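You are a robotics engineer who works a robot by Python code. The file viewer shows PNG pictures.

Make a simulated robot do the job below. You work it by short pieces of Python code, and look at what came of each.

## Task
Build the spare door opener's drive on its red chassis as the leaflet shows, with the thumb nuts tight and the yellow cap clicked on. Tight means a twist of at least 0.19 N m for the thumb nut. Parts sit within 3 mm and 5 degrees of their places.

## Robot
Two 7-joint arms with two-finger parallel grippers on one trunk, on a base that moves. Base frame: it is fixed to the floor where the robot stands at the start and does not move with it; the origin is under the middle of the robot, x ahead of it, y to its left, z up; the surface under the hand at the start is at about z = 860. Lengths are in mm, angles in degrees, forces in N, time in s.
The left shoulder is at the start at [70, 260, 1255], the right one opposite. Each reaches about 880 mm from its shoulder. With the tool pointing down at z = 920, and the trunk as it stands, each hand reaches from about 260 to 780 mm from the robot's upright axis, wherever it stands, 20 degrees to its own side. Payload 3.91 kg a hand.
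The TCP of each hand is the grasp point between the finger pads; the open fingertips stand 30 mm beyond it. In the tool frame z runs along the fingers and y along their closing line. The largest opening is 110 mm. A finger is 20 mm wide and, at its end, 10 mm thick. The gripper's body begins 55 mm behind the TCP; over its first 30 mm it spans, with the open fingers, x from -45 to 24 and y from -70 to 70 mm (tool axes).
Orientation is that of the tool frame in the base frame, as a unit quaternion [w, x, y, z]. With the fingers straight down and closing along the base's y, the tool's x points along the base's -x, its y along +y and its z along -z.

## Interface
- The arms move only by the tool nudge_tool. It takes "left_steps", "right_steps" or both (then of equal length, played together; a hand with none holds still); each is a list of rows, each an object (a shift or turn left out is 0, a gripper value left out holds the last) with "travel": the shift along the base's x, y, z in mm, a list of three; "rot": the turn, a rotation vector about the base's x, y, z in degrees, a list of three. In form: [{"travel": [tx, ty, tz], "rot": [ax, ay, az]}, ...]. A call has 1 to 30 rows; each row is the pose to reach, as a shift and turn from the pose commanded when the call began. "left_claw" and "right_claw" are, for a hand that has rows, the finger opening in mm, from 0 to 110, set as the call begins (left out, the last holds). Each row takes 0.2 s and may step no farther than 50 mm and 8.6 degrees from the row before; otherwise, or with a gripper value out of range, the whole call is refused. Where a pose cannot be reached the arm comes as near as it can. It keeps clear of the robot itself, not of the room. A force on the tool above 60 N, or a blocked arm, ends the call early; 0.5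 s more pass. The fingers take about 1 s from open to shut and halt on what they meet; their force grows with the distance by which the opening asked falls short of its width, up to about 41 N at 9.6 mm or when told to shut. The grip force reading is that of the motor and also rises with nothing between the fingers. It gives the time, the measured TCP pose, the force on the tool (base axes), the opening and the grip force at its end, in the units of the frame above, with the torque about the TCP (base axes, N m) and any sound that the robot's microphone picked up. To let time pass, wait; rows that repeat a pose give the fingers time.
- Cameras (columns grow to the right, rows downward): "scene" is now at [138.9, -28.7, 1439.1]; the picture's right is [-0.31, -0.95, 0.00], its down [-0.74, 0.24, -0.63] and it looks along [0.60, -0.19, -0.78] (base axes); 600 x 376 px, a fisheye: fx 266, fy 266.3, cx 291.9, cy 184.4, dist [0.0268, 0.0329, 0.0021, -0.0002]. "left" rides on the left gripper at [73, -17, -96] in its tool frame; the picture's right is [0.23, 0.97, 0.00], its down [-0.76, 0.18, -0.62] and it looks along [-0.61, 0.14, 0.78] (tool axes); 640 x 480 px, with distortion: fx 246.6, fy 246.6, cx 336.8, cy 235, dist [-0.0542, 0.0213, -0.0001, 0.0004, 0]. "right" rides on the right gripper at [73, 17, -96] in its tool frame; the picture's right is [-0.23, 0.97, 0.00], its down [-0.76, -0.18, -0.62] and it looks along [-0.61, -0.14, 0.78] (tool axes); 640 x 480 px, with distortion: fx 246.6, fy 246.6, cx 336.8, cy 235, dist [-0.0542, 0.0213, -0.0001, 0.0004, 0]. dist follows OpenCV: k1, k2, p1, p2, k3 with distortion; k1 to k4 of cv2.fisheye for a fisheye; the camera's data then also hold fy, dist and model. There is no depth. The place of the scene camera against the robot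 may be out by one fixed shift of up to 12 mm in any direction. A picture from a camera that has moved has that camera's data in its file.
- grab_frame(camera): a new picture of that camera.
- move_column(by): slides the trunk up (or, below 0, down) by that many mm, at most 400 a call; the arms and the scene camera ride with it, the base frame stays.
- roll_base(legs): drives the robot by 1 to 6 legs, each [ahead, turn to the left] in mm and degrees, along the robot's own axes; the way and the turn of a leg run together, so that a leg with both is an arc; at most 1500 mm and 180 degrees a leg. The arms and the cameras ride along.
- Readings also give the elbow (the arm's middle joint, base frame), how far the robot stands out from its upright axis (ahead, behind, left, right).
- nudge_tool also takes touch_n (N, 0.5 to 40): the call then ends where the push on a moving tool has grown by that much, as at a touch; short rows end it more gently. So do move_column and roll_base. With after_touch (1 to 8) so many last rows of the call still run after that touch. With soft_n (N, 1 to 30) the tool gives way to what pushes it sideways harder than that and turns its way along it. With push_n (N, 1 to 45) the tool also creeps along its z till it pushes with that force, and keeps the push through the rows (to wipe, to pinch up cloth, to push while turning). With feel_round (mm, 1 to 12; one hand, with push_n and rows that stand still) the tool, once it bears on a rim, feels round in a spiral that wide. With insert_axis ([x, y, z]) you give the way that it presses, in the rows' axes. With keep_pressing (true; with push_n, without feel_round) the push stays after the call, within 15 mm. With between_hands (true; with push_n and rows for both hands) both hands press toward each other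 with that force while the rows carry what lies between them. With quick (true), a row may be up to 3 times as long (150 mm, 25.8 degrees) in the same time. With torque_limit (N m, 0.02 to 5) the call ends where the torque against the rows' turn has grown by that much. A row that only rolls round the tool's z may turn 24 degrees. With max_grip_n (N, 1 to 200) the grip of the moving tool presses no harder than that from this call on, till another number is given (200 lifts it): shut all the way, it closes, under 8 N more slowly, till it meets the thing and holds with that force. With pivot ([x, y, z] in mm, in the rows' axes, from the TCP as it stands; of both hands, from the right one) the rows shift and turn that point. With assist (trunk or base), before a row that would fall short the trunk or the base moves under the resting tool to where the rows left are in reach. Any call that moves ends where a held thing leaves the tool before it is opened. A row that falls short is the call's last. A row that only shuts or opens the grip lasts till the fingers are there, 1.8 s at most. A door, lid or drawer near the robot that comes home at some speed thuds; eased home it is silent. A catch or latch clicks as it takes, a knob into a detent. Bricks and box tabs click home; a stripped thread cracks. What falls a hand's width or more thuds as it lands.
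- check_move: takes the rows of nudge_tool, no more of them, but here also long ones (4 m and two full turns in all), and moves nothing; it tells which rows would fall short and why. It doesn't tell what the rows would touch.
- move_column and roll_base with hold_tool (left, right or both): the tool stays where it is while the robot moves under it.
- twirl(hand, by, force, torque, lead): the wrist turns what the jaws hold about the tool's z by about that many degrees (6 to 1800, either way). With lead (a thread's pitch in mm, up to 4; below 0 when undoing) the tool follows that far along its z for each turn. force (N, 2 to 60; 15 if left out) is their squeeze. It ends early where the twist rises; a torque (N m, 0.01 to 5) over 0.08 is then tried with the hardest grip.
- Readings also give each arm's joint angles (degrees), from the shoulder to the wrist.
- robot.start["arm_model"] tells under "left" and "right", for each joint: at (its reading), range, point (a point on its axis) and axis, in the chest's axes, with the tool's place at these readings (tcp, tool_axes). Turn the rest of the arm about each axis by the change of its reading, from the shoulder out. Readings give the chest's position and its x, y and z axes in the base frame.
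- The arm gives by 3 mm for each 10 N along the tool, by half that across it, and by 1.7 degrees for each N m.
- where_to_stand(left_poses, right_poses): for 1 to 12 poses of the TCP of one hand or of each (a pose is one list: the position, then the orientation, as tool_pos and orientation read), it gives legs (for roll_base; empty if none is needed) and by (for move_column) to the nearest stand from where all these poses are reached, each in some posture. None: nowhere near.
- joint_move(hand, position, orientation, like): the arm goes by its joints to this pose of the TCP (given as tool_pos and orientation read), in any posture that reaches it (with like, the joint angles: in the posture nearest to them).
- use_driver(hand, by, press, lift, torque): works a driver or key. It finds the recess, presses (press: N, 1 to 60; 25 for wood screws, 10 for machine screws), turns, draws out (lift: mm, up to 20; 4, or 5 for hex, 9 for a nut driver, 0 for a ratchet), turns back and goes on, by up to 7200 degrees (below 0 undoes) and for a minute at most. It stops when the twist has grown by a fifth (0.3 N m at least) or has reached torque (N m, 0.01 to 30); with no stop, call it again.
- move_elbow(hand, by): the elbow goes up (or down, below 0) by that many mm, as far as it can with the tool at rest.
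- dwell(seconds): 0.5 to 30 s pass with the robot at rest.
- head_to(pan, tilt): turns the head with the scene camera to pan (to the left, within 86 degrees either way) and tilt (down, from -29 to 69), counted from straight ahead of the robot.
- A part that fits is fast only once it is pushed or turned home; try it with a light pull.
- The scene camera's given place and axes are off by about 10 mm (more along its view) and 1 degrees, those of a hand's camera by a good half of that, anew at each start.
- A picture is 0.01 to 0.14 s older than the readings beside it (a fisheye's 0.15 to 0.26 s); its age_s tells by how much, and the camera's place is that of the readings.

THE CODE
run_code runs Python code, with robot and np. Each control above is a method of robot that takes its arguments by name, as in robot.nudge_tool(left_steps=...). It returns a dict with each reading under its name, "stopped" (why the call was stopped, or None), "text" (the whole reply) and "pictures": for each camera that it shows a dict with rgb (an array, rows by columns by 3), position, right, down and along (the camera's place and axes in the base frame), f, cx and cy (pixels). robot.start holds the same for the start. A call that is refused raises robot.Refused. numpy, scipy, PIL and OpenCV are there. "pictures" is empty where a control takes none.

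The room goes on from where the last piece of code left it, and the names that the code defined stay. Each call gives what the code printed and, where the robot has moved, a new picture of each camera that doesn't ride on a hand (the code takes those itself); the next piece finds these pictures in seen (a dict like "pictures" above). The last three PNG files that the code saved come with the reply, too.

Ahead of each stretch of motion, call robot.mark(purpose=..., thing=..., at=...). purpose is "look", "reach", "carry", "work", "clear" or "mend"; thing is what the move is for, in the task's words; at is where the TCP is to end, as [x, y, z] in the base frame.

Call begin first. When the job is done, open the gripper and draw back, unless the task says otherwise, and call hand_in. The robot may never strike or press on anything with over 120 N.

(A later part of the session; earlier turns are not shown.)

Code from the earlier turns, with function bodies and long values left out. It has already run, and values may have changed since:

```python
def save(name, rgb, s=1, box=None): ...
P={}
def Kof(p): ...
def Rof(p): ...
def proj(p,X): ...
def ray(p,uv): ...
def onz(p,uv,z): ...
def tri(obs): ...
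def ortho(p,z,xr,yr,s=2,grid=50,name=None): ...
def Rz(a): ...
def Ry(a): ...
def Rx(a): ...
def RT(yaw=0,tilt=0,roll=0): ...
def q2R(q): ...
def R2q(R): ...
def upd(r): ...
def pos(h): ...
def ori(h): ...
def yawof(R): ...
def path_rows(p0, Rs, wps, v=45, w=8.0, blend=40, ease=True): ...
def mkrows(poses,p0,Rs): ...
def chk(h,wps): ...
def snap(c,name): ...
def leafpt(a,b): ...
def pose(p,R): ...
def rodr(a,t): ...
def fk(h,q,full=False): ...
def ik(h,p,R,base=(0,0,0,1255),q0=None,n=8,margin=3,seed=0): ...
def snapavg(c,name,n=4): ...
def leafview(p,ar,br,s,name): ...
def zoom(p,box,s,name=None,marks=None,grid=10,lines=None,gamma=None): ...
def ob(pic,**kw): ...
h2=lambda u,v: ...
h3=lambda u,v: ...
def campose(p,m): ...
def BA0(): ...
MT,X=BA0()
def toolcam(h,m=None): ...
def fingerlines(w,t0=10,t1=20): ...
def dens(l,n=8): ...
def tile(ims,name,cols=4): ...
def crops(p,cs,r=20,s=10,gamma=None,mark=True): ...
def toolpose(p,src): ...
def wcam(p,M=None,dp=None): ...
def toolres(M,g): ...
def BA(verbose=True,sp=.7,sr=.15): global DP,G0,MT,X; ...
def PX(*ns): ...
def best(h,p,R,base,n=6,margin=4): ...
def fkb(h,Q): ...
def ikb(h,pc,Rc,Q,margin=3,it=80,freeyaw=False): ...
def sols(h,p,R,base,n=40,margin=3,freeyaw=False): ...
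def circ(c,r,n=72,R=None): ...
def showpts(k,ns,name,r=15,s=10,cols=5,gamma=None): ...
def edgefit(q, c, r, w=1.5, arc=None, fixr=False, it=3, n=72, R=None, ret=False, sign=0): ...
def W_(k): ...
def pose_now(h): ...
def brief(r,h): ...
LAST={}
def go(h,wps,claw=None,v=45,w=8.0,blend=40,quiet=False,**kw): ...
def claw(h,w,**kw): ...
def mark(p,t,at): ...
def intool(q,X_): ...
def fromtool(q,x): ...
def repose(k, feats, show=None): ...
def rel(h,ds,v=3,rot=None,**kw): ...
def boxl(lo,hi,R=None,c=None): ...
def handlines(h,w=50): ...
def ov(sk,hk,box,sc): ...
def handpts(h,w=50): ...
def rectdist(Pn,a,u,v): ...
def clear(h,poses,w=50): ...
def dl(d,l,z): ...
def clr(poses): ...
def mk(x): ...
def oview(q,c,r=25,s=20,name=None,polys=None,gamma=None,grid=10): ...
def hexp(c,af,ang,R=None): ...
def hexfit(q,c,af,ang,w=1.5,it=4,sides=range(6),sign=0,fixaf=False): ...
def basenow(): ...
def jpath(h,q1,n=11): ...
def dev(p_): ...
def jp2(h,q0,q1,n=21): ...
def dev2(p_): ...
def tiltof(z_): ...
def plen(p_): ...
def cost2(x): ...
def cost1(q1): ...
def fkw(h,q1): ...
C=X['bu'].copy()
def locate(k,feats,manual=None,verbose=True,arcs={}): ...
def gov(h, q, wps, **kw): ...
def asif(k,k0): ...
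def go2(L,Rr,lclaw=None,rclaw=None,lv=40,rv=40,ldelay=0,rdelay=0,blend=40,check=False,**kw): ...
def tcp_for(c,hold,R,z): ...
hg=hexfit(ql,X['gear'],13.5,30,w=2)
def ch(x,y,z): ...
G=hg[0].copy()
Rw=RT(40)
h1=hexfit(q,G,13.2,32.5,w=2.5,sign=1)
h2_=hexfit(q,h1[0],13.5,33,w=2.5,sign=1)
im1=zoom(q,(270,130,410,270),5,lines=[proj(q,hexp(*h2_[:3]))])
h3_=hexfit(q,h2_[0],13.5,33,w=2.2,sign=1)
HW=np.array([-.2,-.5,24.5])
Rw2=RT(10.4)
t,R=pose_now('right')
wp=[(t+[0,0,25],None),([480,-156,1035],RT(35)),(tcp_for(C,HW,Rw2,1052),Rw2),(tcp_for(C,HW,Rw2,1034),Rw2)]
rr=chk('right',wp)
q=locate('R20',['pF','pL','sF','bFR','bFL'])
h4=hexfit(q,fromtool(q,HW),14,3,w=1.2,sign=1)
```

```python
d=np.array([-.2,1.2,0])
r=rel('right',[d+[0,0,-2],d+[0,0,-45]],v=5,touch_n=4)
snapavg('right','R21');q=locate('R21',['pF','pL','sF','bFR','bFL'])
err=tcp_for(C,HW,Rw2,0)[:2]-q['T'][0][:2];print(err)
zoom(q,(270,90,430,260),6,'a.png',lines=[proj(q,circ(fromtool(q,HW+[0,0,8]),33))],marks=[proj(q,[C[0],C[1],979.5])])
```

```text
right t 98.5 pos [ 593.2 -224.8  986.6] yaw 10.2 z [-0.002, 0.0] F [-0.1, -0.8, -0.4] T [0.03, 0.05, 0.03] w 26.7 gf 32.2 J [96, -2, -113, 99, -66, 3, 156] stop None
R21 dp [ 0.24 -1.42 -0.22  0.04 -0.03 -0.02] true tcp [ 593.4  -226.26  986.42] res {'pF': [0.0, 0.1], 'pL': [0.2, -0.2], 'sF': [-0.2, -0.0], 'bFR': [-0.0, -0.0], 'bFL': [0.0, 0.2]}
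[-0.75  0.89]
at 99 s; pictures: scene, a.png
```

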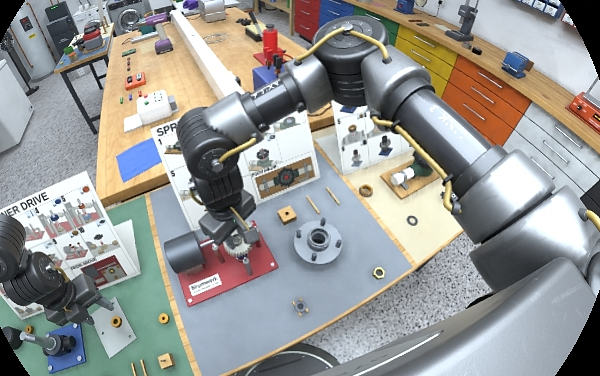

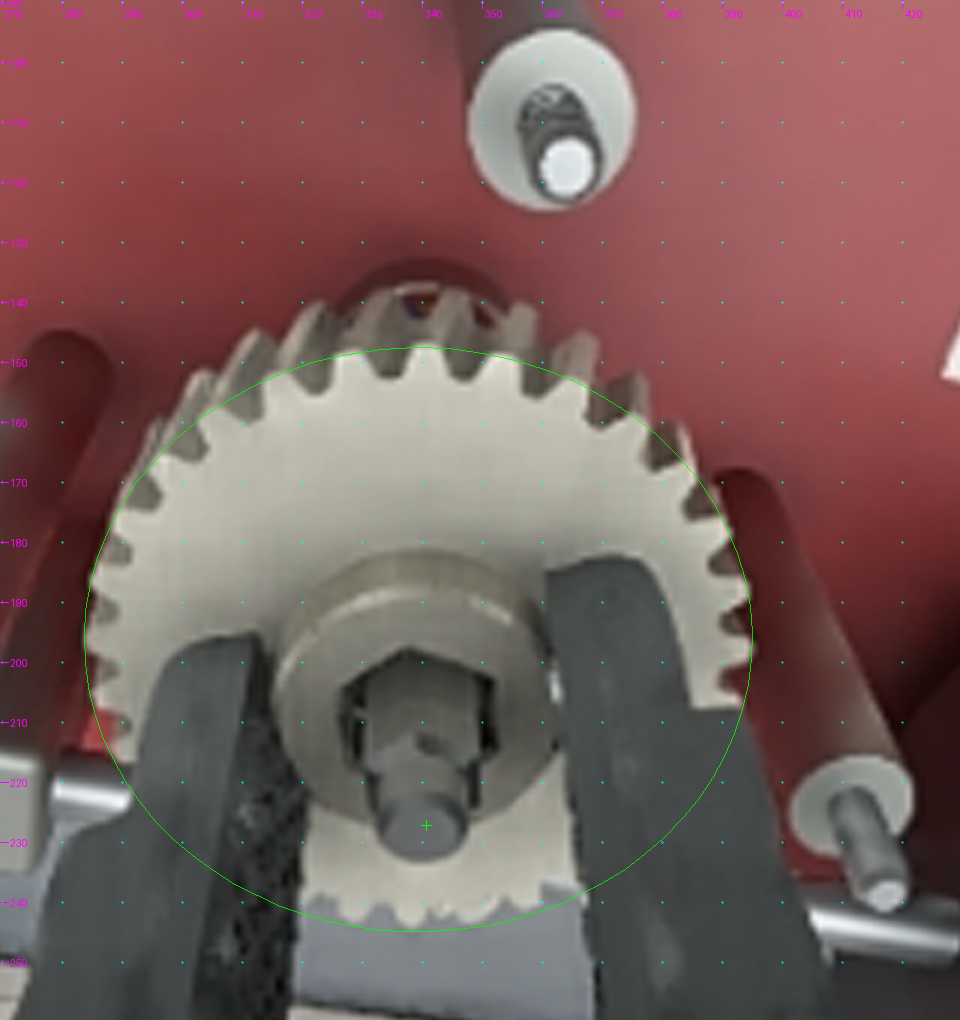

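```python
d=np.array([-.8,.6,0])
r=rel('right',[d+[0,0,-3],d+[0,0,-30]],v=4,touch_n=4)
snapavg('right','R22');q=locate('R22',['pF','sF','bFR','bFL'])
err=tcp_for(C,HW,Rw2,0)[:2]-q['T'][0][:2];print(err)
zoom(q,(270,110,430,290),6,'a.png',lines=[proj(q,circ(fromtool(q,HW+[0,0,8]),33))],marks=[proj(q,[C[0],C[1],979.5])])
```

```text
right t 100.8 pos [ 591.9 -223.9  964.9] yaw 10.2 z [0.0, 0.001] F [0.8, -0.5, 0.6] T [-0.02, 0.02, 0.04] w 26.7 gf 33.0 J [94, -3, -114, 97, -66, 1, 154] stop stopped in row 9 (right hand): the force on the tool changed by as much as was asked; the commanded pose now lies on the row's line, as far along as the tool got
    stopped in row 9 (right hand) : the force on the tool changed by as much as was asked; the commanded pose now lies on the row's line, as far along as the tool got
R22 dp [ 0.61 -0.72 -1.04 -0.02  0.01 -0.03] true tcp [ 592.5  -224.66  963.88] res {'pF': [0.1, 0.1], 'sF': [-0.1, -0.1], 'bFR': [0.0, -0.1], 'bFL': [-0.0, -0.0]}
[ 0.14 -0.72]
at 101 s; pictures: scene, a.png
```

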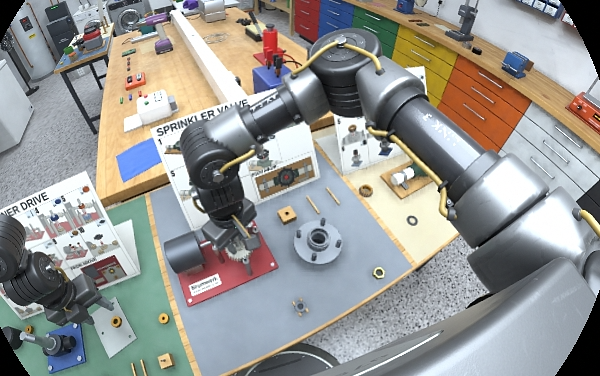

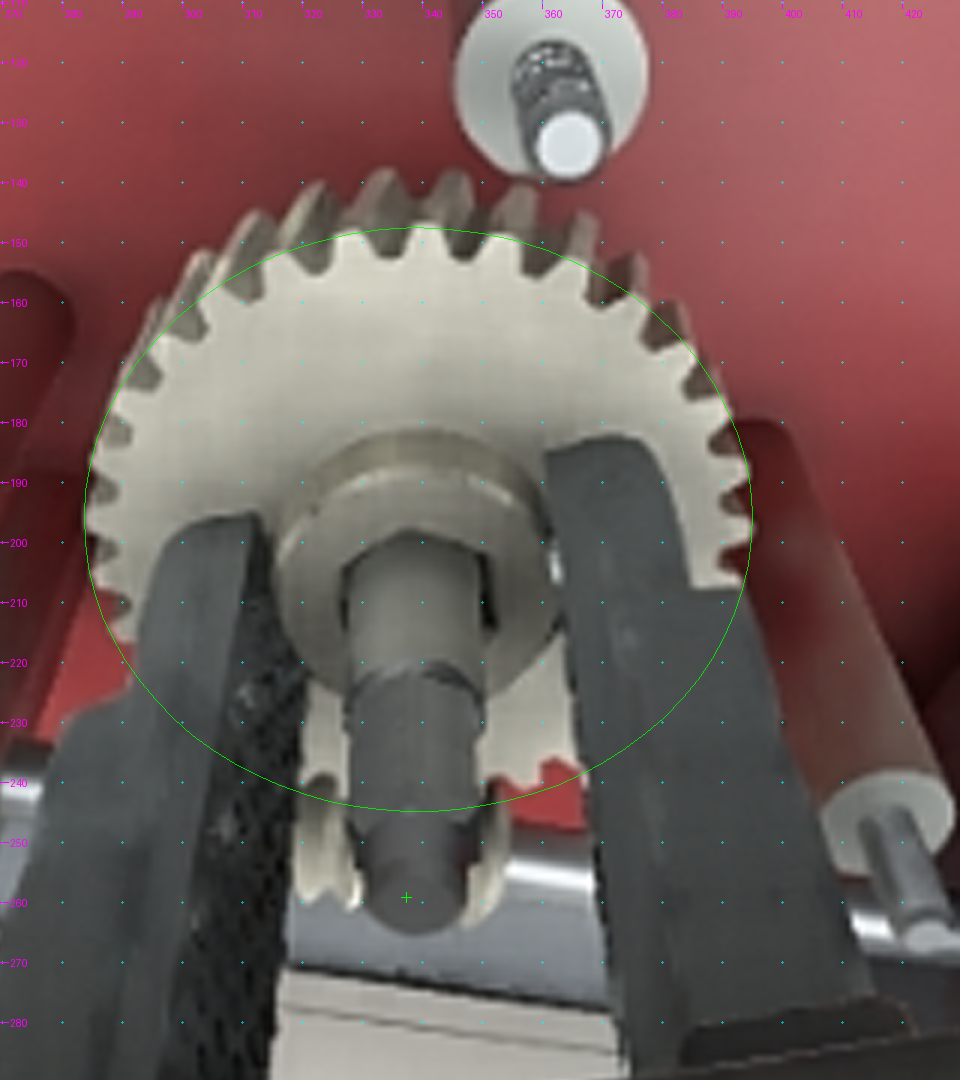

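```python
def rows(h,rs,**kw):
    r=upd(robot.nudge_tool(**{h+'_steps':rs},**kw));LAST['r']=r;brief(r,h);return r
mark('work','white worm wheel',tcp_for(C,HW,Rw2,962))
rows('right',[{'rot':[0,0,a]} for a in (0,1,2,3,4,5,5)],push_n=7)
snapavg('right','R23');q=locate('R23',['pF','sF','bFR','bFL'])
tile([zoom(P[k],(270,110,430,290),5) for k in ('R22','R23')],'a.png',2)
snapavg('left','L21',6);ql=W_('L21');zoom(ql,(570,260,640,330),12,'b.png')
```

```text
right t 102.3 pos [ 592.4 -224.2  964.5] yaw 14.9 z [0.003, 0.0] F [2.2, 0.2, 6.2] T [0.0, -0.08, -0.03] w 26.7 gf 32.9 J [94, -3, -114, 97, -65, 0, 150] stop None
R23 dp [-0.03 -0.47 -0.76  0.02 -0.1  -0.01] true tcp [ 592.41 -224.67  963.7 ] res {'pF': [0.1, 0.1], 'sF': [-0.1, -0.2], 'bFR': [0.0, 0.0], 'bFL': [-0.0, 0.0]}
at 102 s; pictures: scene, a.png, b.png
```

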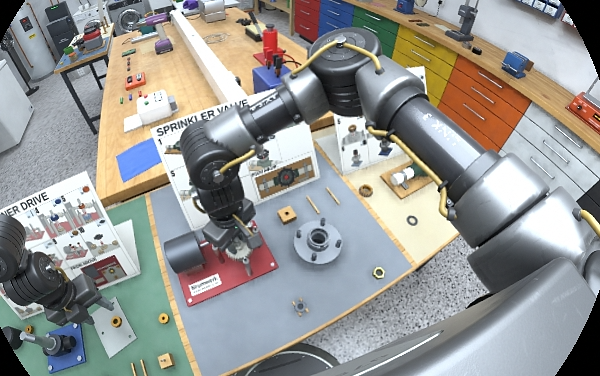

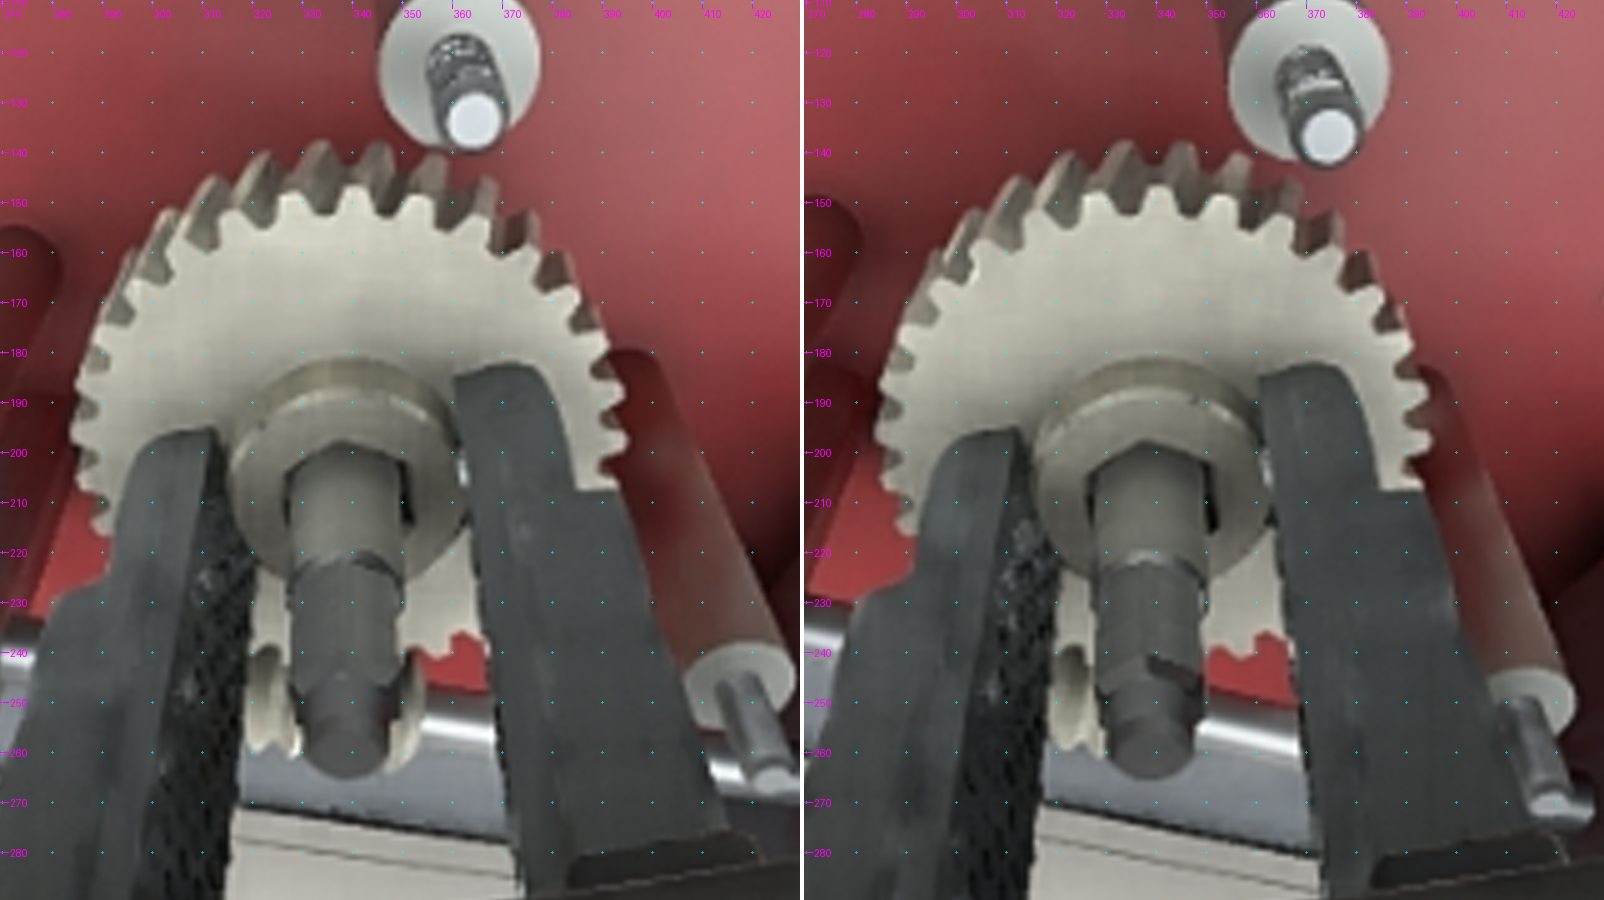

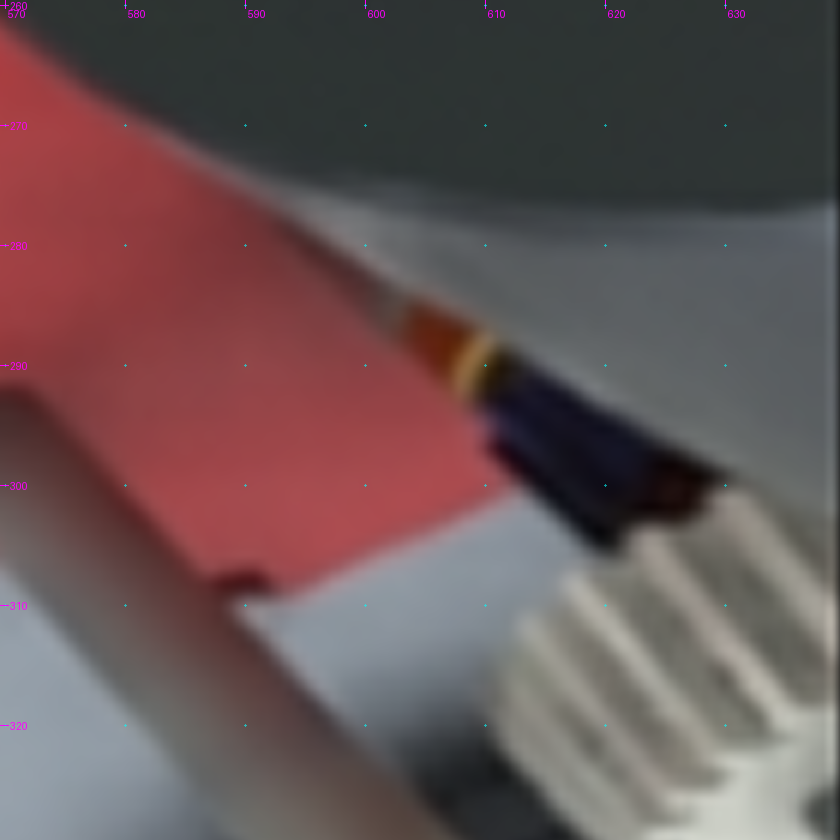

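```python
t,R=pose_now('right')
mark('clear','white worm wheel',[t[0],t[1],1026])
claw('right',42)
go('right',[([t[0],t[1],1024],None)],v=30)
snapavg('right','R24',6);q=locate('R24',['pF','pR','pL','sF','bFR','bFL'])
zoom(q,(285,110,395,220),8,'a.png',gamma=.9,marks=[proj(q,[C[0],C[1],979.5])],lines=[proj(q,circ([C[0],C[1],931.2],33)),proj(q,hexp([C[0],C[1],939.2],14,7.5))])
snapavg('scene','S4',6)
tile([oview(W_(k),X['wash'],30,9) for k in ('R2','right0','S3','R17','L2','L7')],'b.png',3)
leafview(P['leaf2'],(80,180),(90,185),10,'c.png')
```

```text
right t 103.5 pos [ 592.8 -224.2  964.4] yaw 14.9 z [0.002, 0.0] F [-0.1, -0.8, -0.5] T [0.0, -0.03, 0.0] w 41.9 gf 0.1 J [94, -3, -114, 97, -65, 1, 150] stop None
    left_mean force : [-0.26, -0.27, 0.12]
    right_mean force : [-0.43, 0.23, 0.2]
right t 104.6 pos [ 593.1 -223.3 1021. ] yaw 15.1 z [0.003, -0.001] F [0.6, 0.4, -0.3] T [0.0, 0.01, -0.01] w 41.9 gf 0.0 J [99, -2, -109, 101, -69, 5, 152] stop None
R24 dp [ 0.21 -1.14 -0.52  0.02 -0.07 -0.11] true tcp [ 593.35 -224.47 1020.43] res {'pF': [-0.0, 0.0], 'pR': [-0.0, -0.2], 'pL': [0.3, -0.1], 'sF': [-0.1, 0.0], 'bFR': [-0.0, 0.0], 'bFL': [-0.0, 0.2]}
at 105 s; pictures: scene, a.png, b.png, c.png
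```

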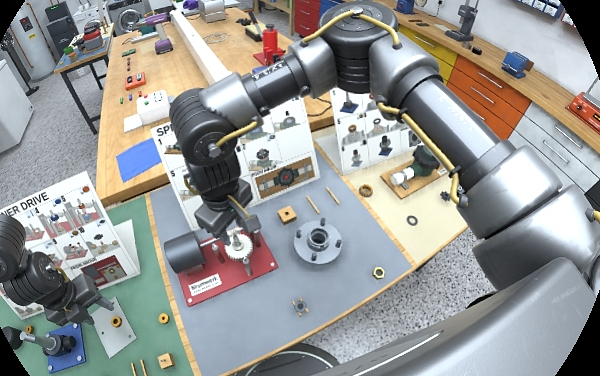

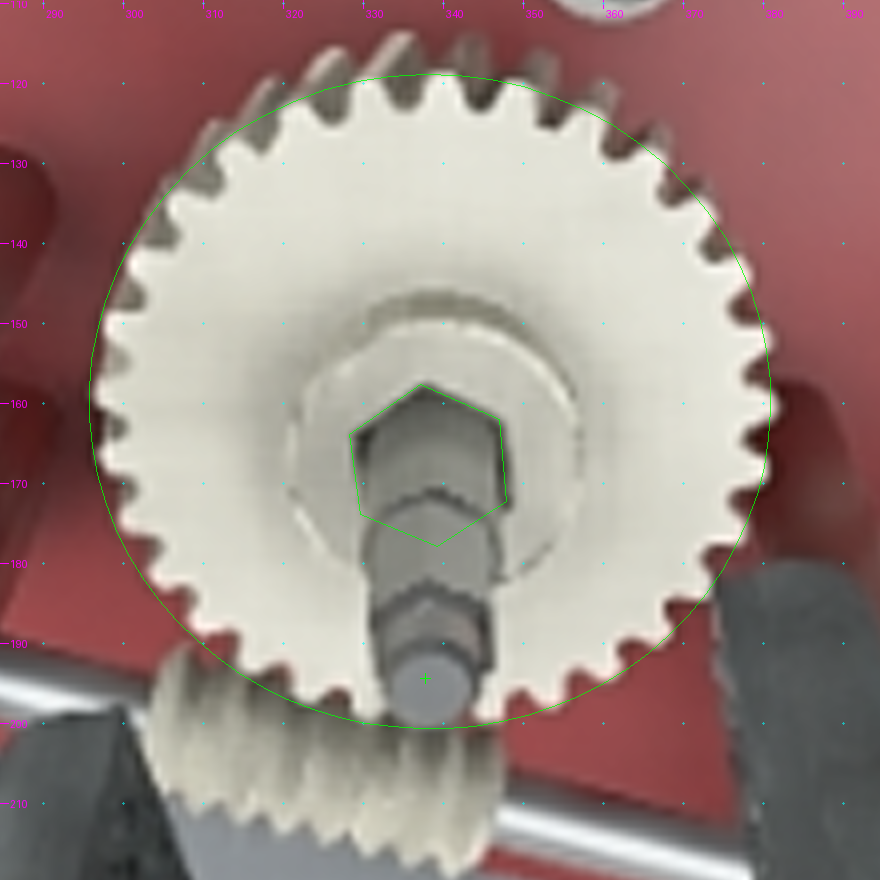

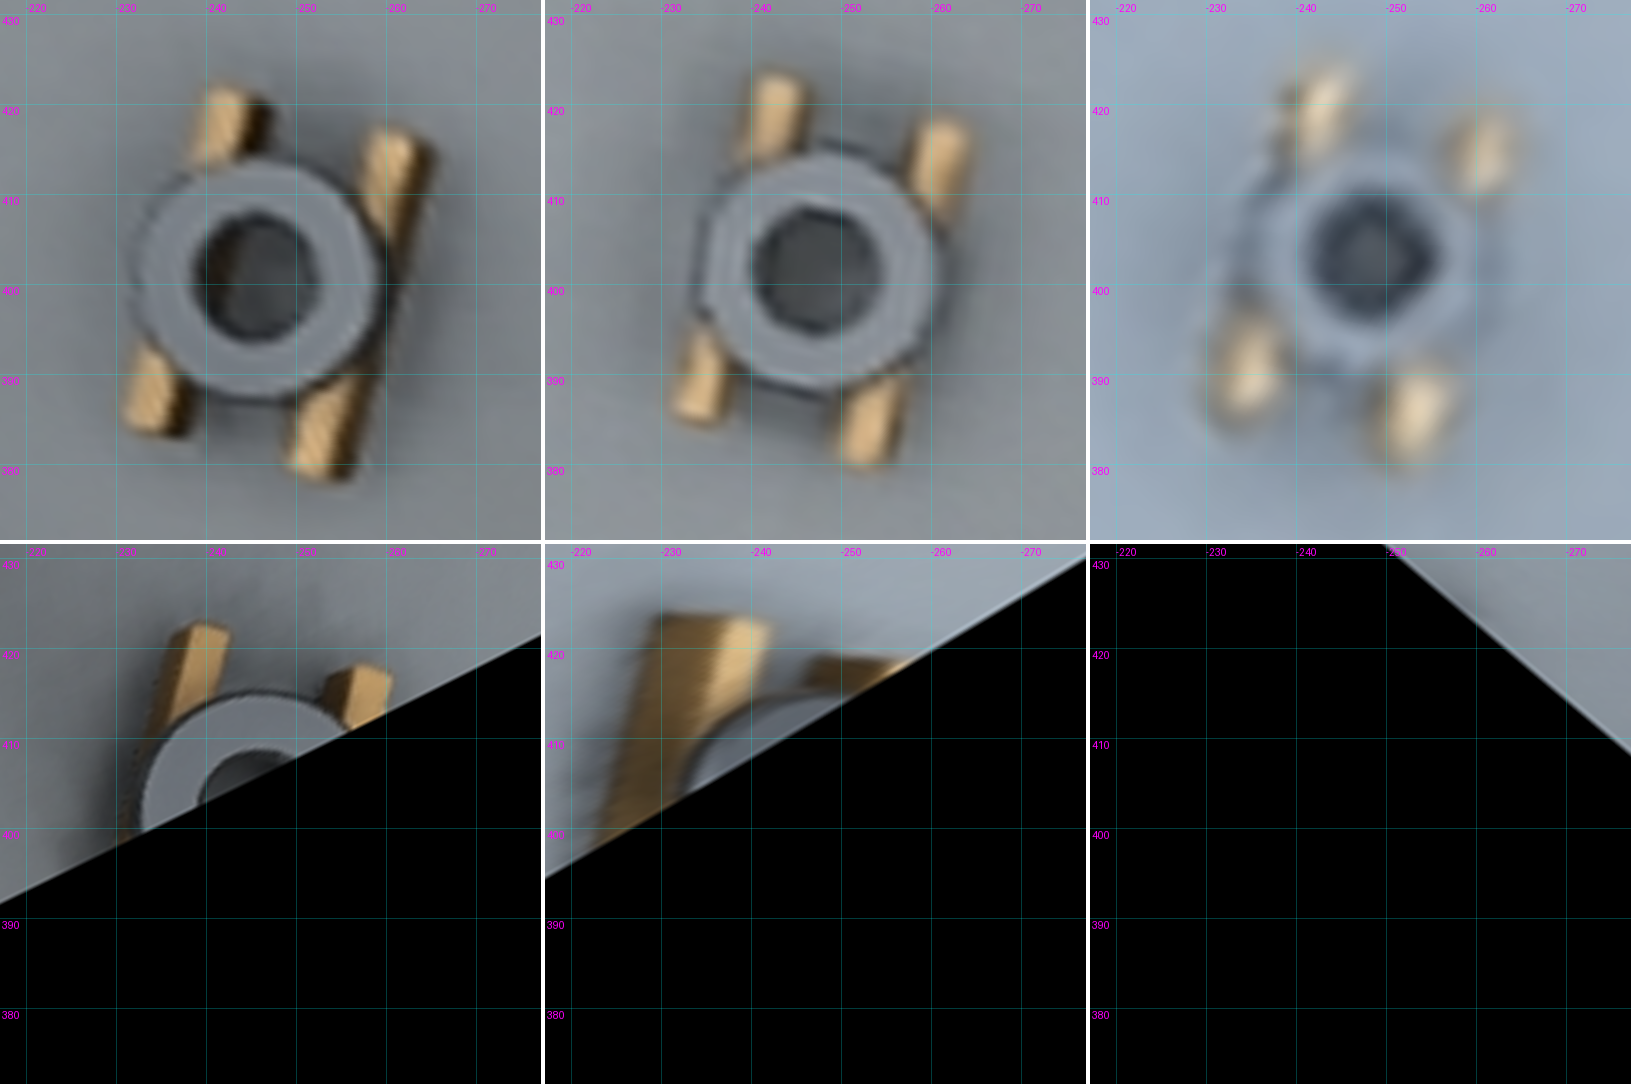

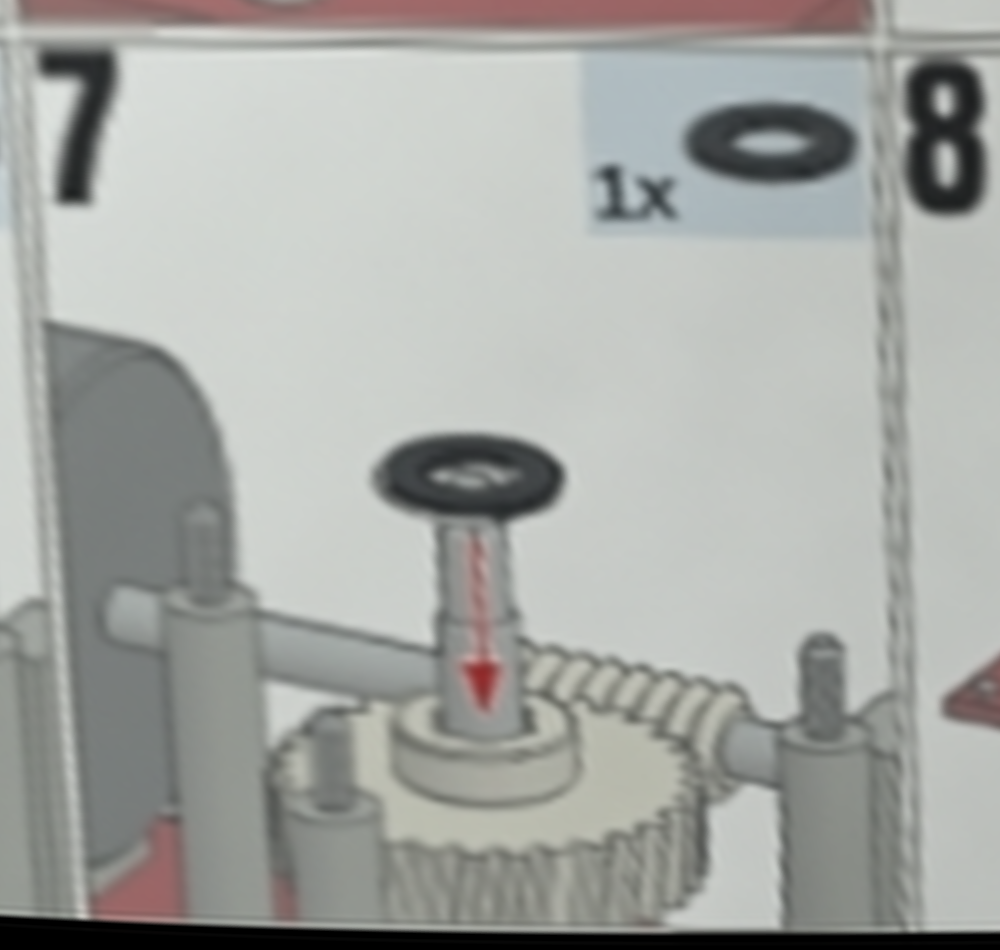

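```python
Wc=X['wash'].copy();Rk=RT(165.5)
wp=[([500,-236,1020],RT(80)),([Wc[0]+8,Wc[1],975],RT(150)),([Wc[0],Wc[1],930],Rk)]
rr=chk('right',wp+[([Wc[0],Wc[1],891],None)]);assert 'every row is in reach' in rr
mark('reach','washer',[Wc[0],Wc[1],892])
go('right',wp,claw=46,v=36,w=8.4,blend=30)
snapavg('right','R25');q=W_('R25');w1=edgefit(q,Wc,7.1,w=3.5);print(w1,intool(q,w1[0]))
zoom(q,(280,130,400,240),8,'a.png',lines=[proj(q,circ(w1[0],7.1)),proj(q,circ(w1[0],13.5))])
zoom(q,(0,0,640,400),2,'b.png',grid=0)
```

```text
every row is in reach
right t 108.8 pos [ 400.8 -245.4  930.6] yaw 166.1 z [-0.0, -0.006] F [0.4, 0.7, -0.6] T [0.02, 0.0, 0.01] w 45.7 gf 0.1 J [89, -1, -124, 134, -66, -24, 30] stop None
(array([ 397.65, -245.51,  866.94]), 7.27, 0.08) [-3.15  0.56 63.67]
at 109 s; pictures: scene, a.png, b.png
```

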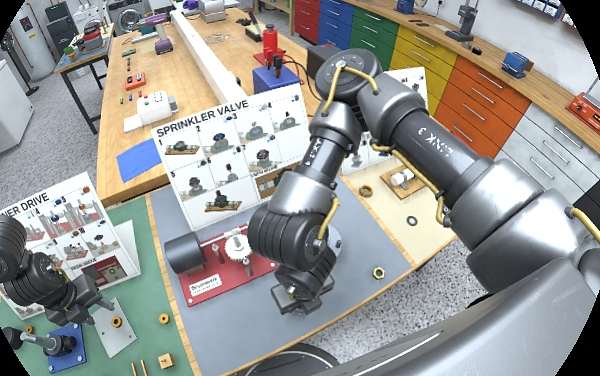

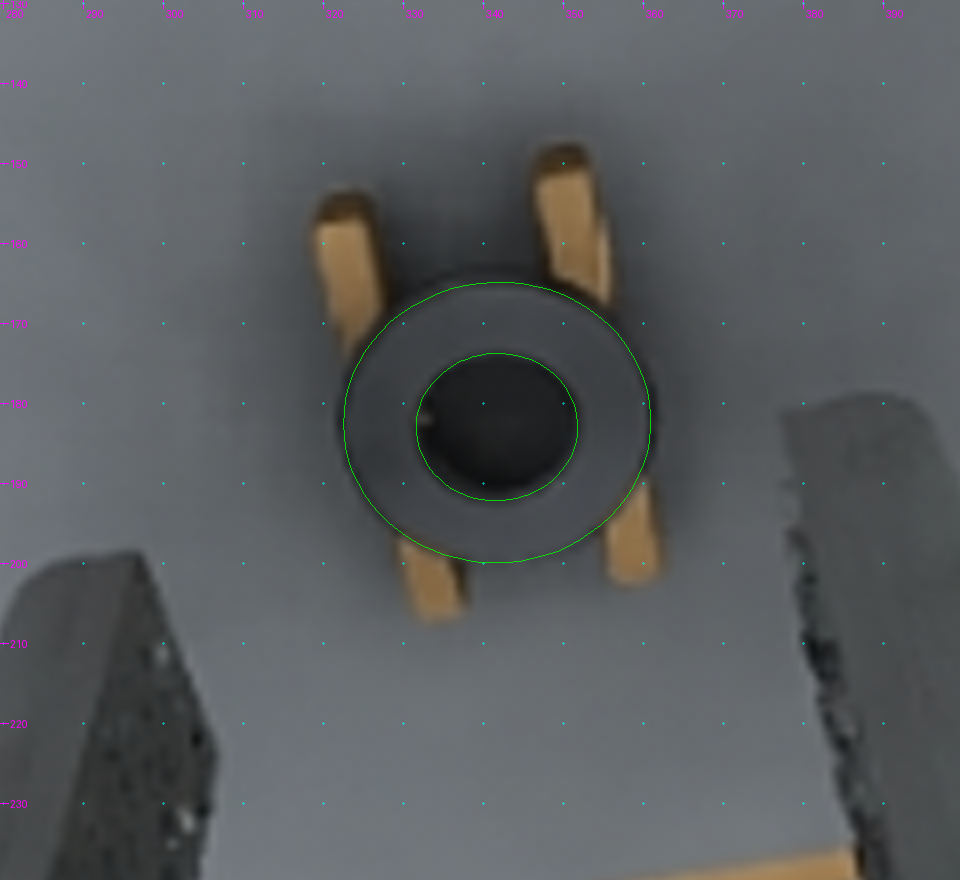

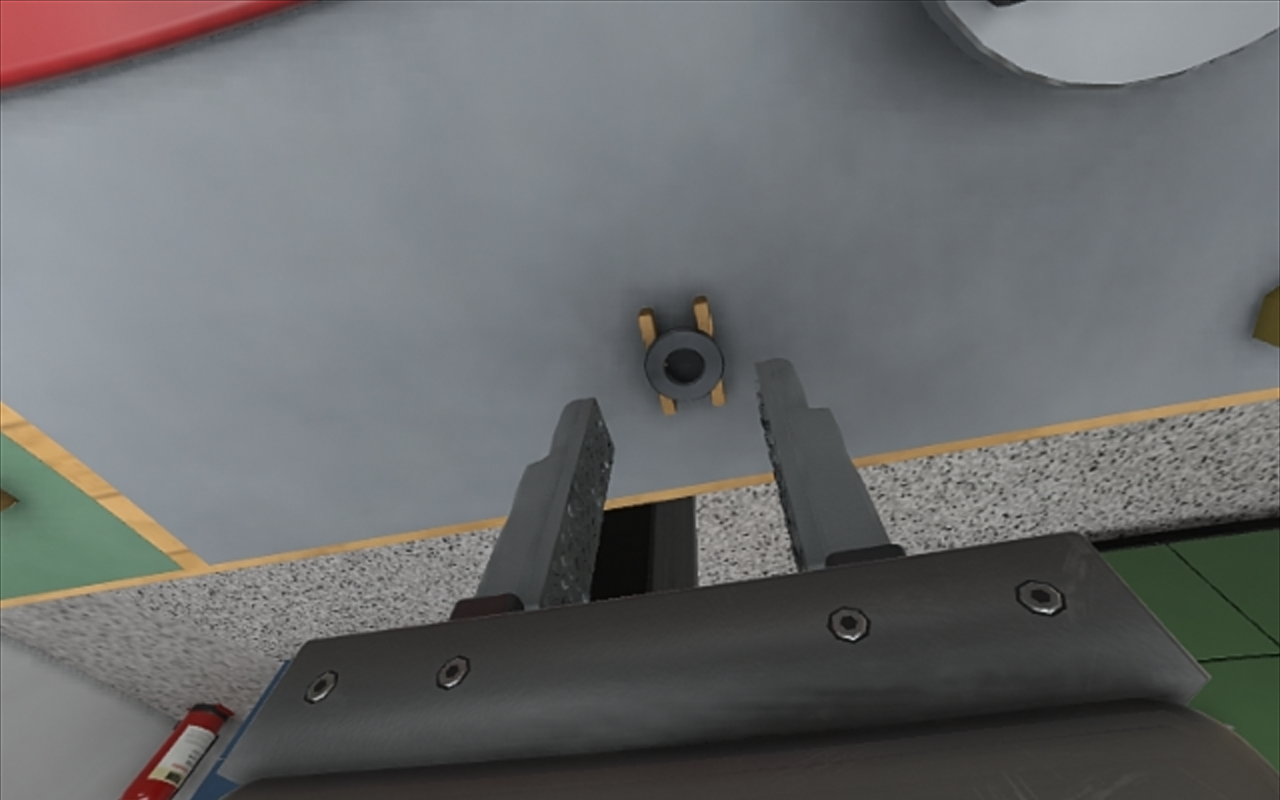

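```python
for h in ('left','right'):
    Am=[];bm=[]
    for k,p in P.items():
        if p.get('cam')==h and not k.startswith('now'):
            t,R=toolpose(p,'pic');Am.append(np.c_[R,np.eye(3)]);bm.append(t-p['tp'])
            if k in('L20','L21','R25','L11','R24','L19'): print(k,t-p['tp'])
    s=np.linalg.lstsq(np.concatenate(Am),np.concatenate(bm),rcond=1e-2);print(h,s[0],np.std(np.concatenate(Am)@s[0]-np.concatenate(bm)))
for k in ('R2','R17','R25'):
    q=W_(k);c0=w1[0] if k=='R25' else Wc
    print(k,edgefit(q,c0,7.2,w=1.5,sign=1,arc=[(-20,80)] if k=='R17' else None),edgefit(q,c0,13.5,w=1.2,sign=-1,arc=[(-20,80)] if k=='R17' else None))
q=W_('L20');pp={n:edgefit(q,onz(q,uv,X[n][2]),r_,w=1) for n,uv,r_ in (('plA',(335.6,204.3),3.4),('plB',(367.2,87),3.4),('plF',(276.7,137.8),3.4),('plC',(335.7,155.2),13.5))};print(pp)
for a,b in (('plA','plB'),('plA','plF'),('plB','plF')): print(np.linalg.norm(pp[a][0]-pp[b][0]),np.linalg.norm(X[a]-X[b]))
print([np.linalg.norm(X[a]-X[b]) for a,b in (('pL','pR'),('pF','pR'),('pF','pL'))])
```

```text
L11 [ 0.02 -0.91 -0.35]
L19 [ 1.21 -0.63  0.49]
L20 [ 0.55 -0.39 -1.08]
L21 [ 2.13 -0.45 -0.83]
left [-0.36 -0.   -0.11  1.2  -0.66 -0.73] 0.7741424310181818
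R24 [ 2.14 -0.12  0.96]
R25 [ 0.54 -0.67  0.41]
right [-1.02  0.04 -0.08  0.68 -0.62  0.08] 0.7641200398609687
R2 (array([ 400.75, -245.51,  866.94]), 7.15, 0.1) (array([ 400.67, -245.7 ,  866.94]), 13.0, 0.08)
R17 (array([ 401.71, -245.96,  866.94]), 7.17, 0.03) (array([ 401.7 , -245.97,  866.94]), 13.16, 0.03)
R25 (array([ 397.65, -245.51,  866.94]), 7.27, 0.09) (array([ 397.77, -245.66,  866.94]), 13.12, 0.08)
{'plA': (array([599.16, 126.72, 861.87]), 3.34, 0.05), 'plB': (array([702.12, 128.97, 861.9 ]), 3.53, 0.02), 'plF': (array([649.23, 189.23, 861.85]), 3.46, 0.02), 'plC': (array([649.96, 139.41, 871.6 ]), 13.6, 0.18)}
102.97919590085962 103.65092409416407
80.08052993194202 80.78257624913766
80.18164637288025 80.69656001651141
[np.float64(103.88614054647391), np.float64(80.83002901143982), np.float64(80.5093578088373)]
at 109 s; pictures: none, as the robot has not moved
```

```python
go('right',[([397.9,-245.7,915],Rk),([397.9,-245.7,891.7],Rk)],v=14)
snapavg('right','R26');q=W_('R26');w2_=edgefit(q,w1[0],13.15,w=2.5,sign=-1);print(w2_,intool(q,w2_[0]));w2_=edgefit(q,w1[0],7.2,w=2.5,sign=1);print(w2_,intool(q,w2_[0]))
zoom(q,(280,150,400,260),8,'a.png',lines=[proj(q,circ(w2_[0],7.2)),proj(q,circ(w2_[0],13.15))],gamma=.7)
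```

```text
right t 110.0 pos [ 397.1 -247.   890.8] yaw 165.2 z [0.001, 0.002] F [0.4, -0.5, 0.3] T [-0.01, -0.01, 0.03] w 45.7 gf 0.2 J [83, 1, -127, 130, -64, -29, 24] stop None
(array([ 398.73, -244.73,  866.94]), 13.2, 0.17) [ 0.99 -2.55 23.83]
(array([ 398.97, -245.09,  866.94]), 6.66, 0.21) [ 1.32 -2.26 23.83]
at 110 s; pictures: scene, a.png
```

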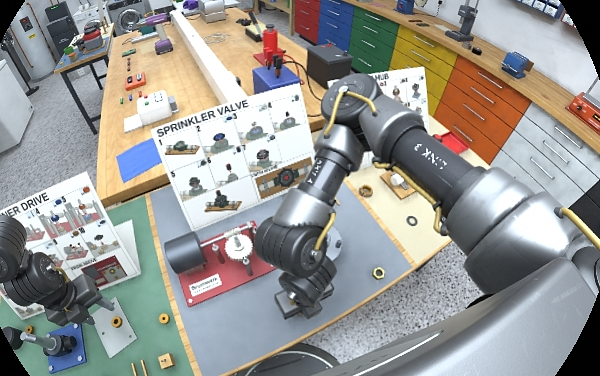

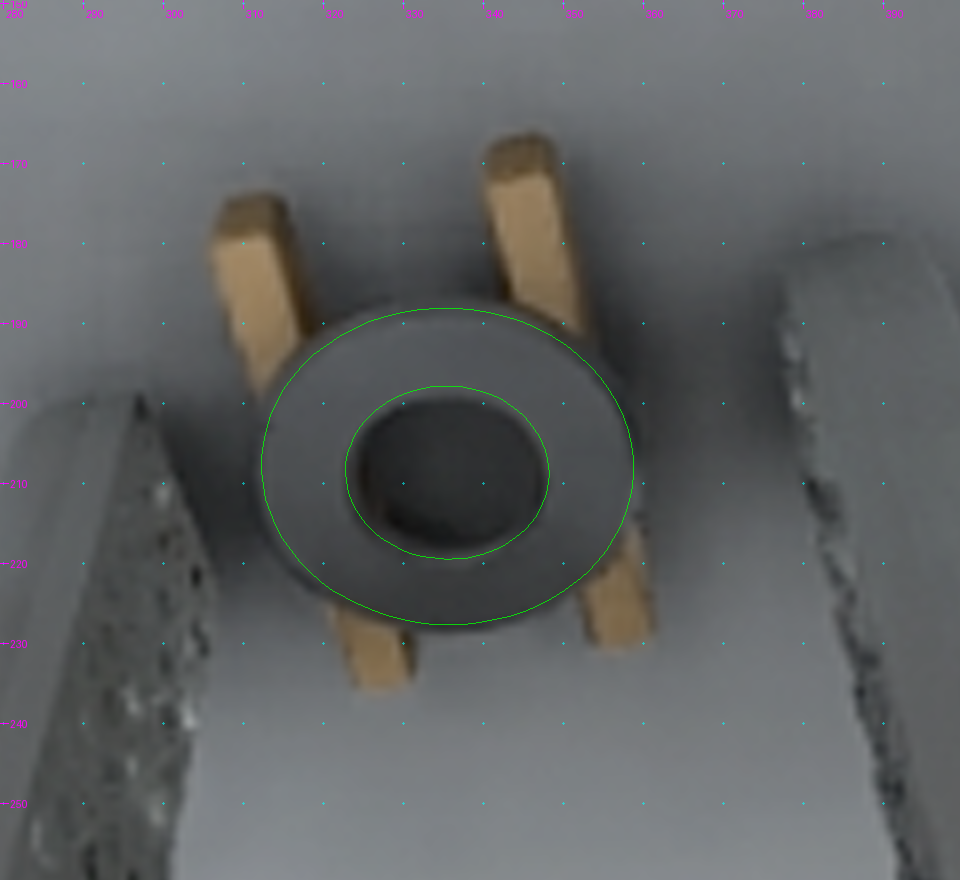

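```python
d=q['T'][1]@np.array([.6,-1.6,0])
rows('right',[{'travel':d.tolist()}],right_claw=34)
claw('right',0,max_grip_n=15)
snapavg('right','R27');q=W_('R27');w3=edgefit(q,fromtool(q,[.5,-.5,24]),13.15,w=1.8,sign=-1,arc=[(-80,40),(110,220)]);print(w3,intool(q,w3[0]));w3=edgefit(q,fromtool(q,[.5,-.5,24]),6.8,w=1.8,sign=1);print(w3,intool(q,w3[0]))
zoom(q,(280,150,400,260),8,'a.png',lines=[proj(q,circ(w3[0],7.2)),proj(q,circ(w3[0],13.15))],gamma=.7)
```

```text
right t 110.9 pos [ 396.6 -245.8  889.3] yaw 165.4 z [-0.0, 0.003] F [0.4, -0.4, 0.1] T [-0.02, -0.02, 0.01] w 33.5 gf 0.2 J [83, 0, -127, 130, -64, -29, 25] stop None
right t 112.2 pos [ 397.  -245.6  889.2] yaw 165.4 z [-0.001, 0.003] F [0.0, 0.0, 0.5] T [0.01, 0.02, -0.04] w 27.1 gf 12.3 J [83, 0, -127, 129, -64, -29, 25] stop None
    left_mean force : [-0.01, -0.01, -0.13]
    right_mean force : [-0.09, -0.02, 0.19]
(array([ 397.6 , -244.71,  865.19]), 14.59, 0.07) [ 0.4  -0.91 24.  ]
(array([ 398.2 , -245.22,  865.19]), 6.65, 0.15) [ 1.1  -0.57 24.  ]
at 112 s; pictures: scene, a.png
```

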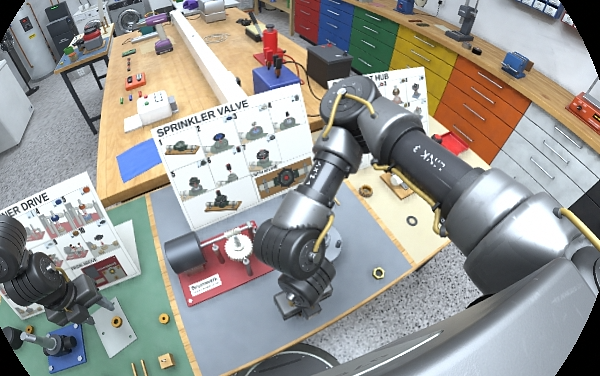

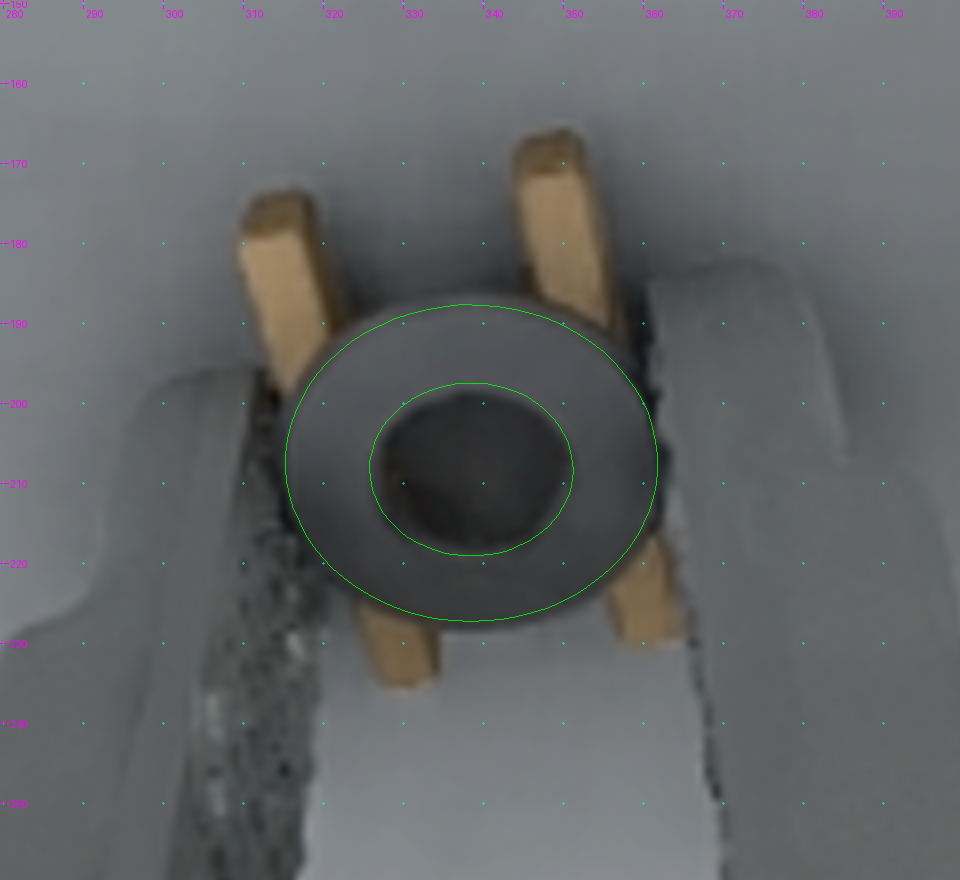

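```python
HK=np.array([.8,-.6,24.]);t,R=pose_now('right');Rk2=RT(150)
mark('carry','washer',tcp_for(C,HK,Rk2,968))
o_=np.array([-3,.5,0])
wp=[(t+[0,0,30],None),([480,-238,1015],RT(158)),(tcp_for(C,HK,Rk2,1034)+o_,Rk2),(tcp_for(C,HK,Rk2,1016)+o_,Rk2)]
rr=chk('right',wp);assert 'every row is in reach' in rr
go('right',wp,v=30,blend=25)
snapavg('right','R28');q=W_('R28')
zoom(q,(180,60,500,280),4.5,'a.png',gamma=.8,marks=proj(q,np.array([X[n] for n in ('pF','pL','pR','sL','sR','sF','bBR','bFR')]+[[C[0],C[1],979.5]])))
```

```text
every row is in reach
right t 114.9 pos [ 590.5 -226.5 1017.2] yaw 149.8 z [0.005, 0.001] F [0.0, -0.1, -0.1] T [-0.01, 0.01, -0.02] w 27.1 gf 12.3 J [102, -2, -113, 102, -64, 6, 19] stop None
at 115 s; pictures: scene, a.png
```

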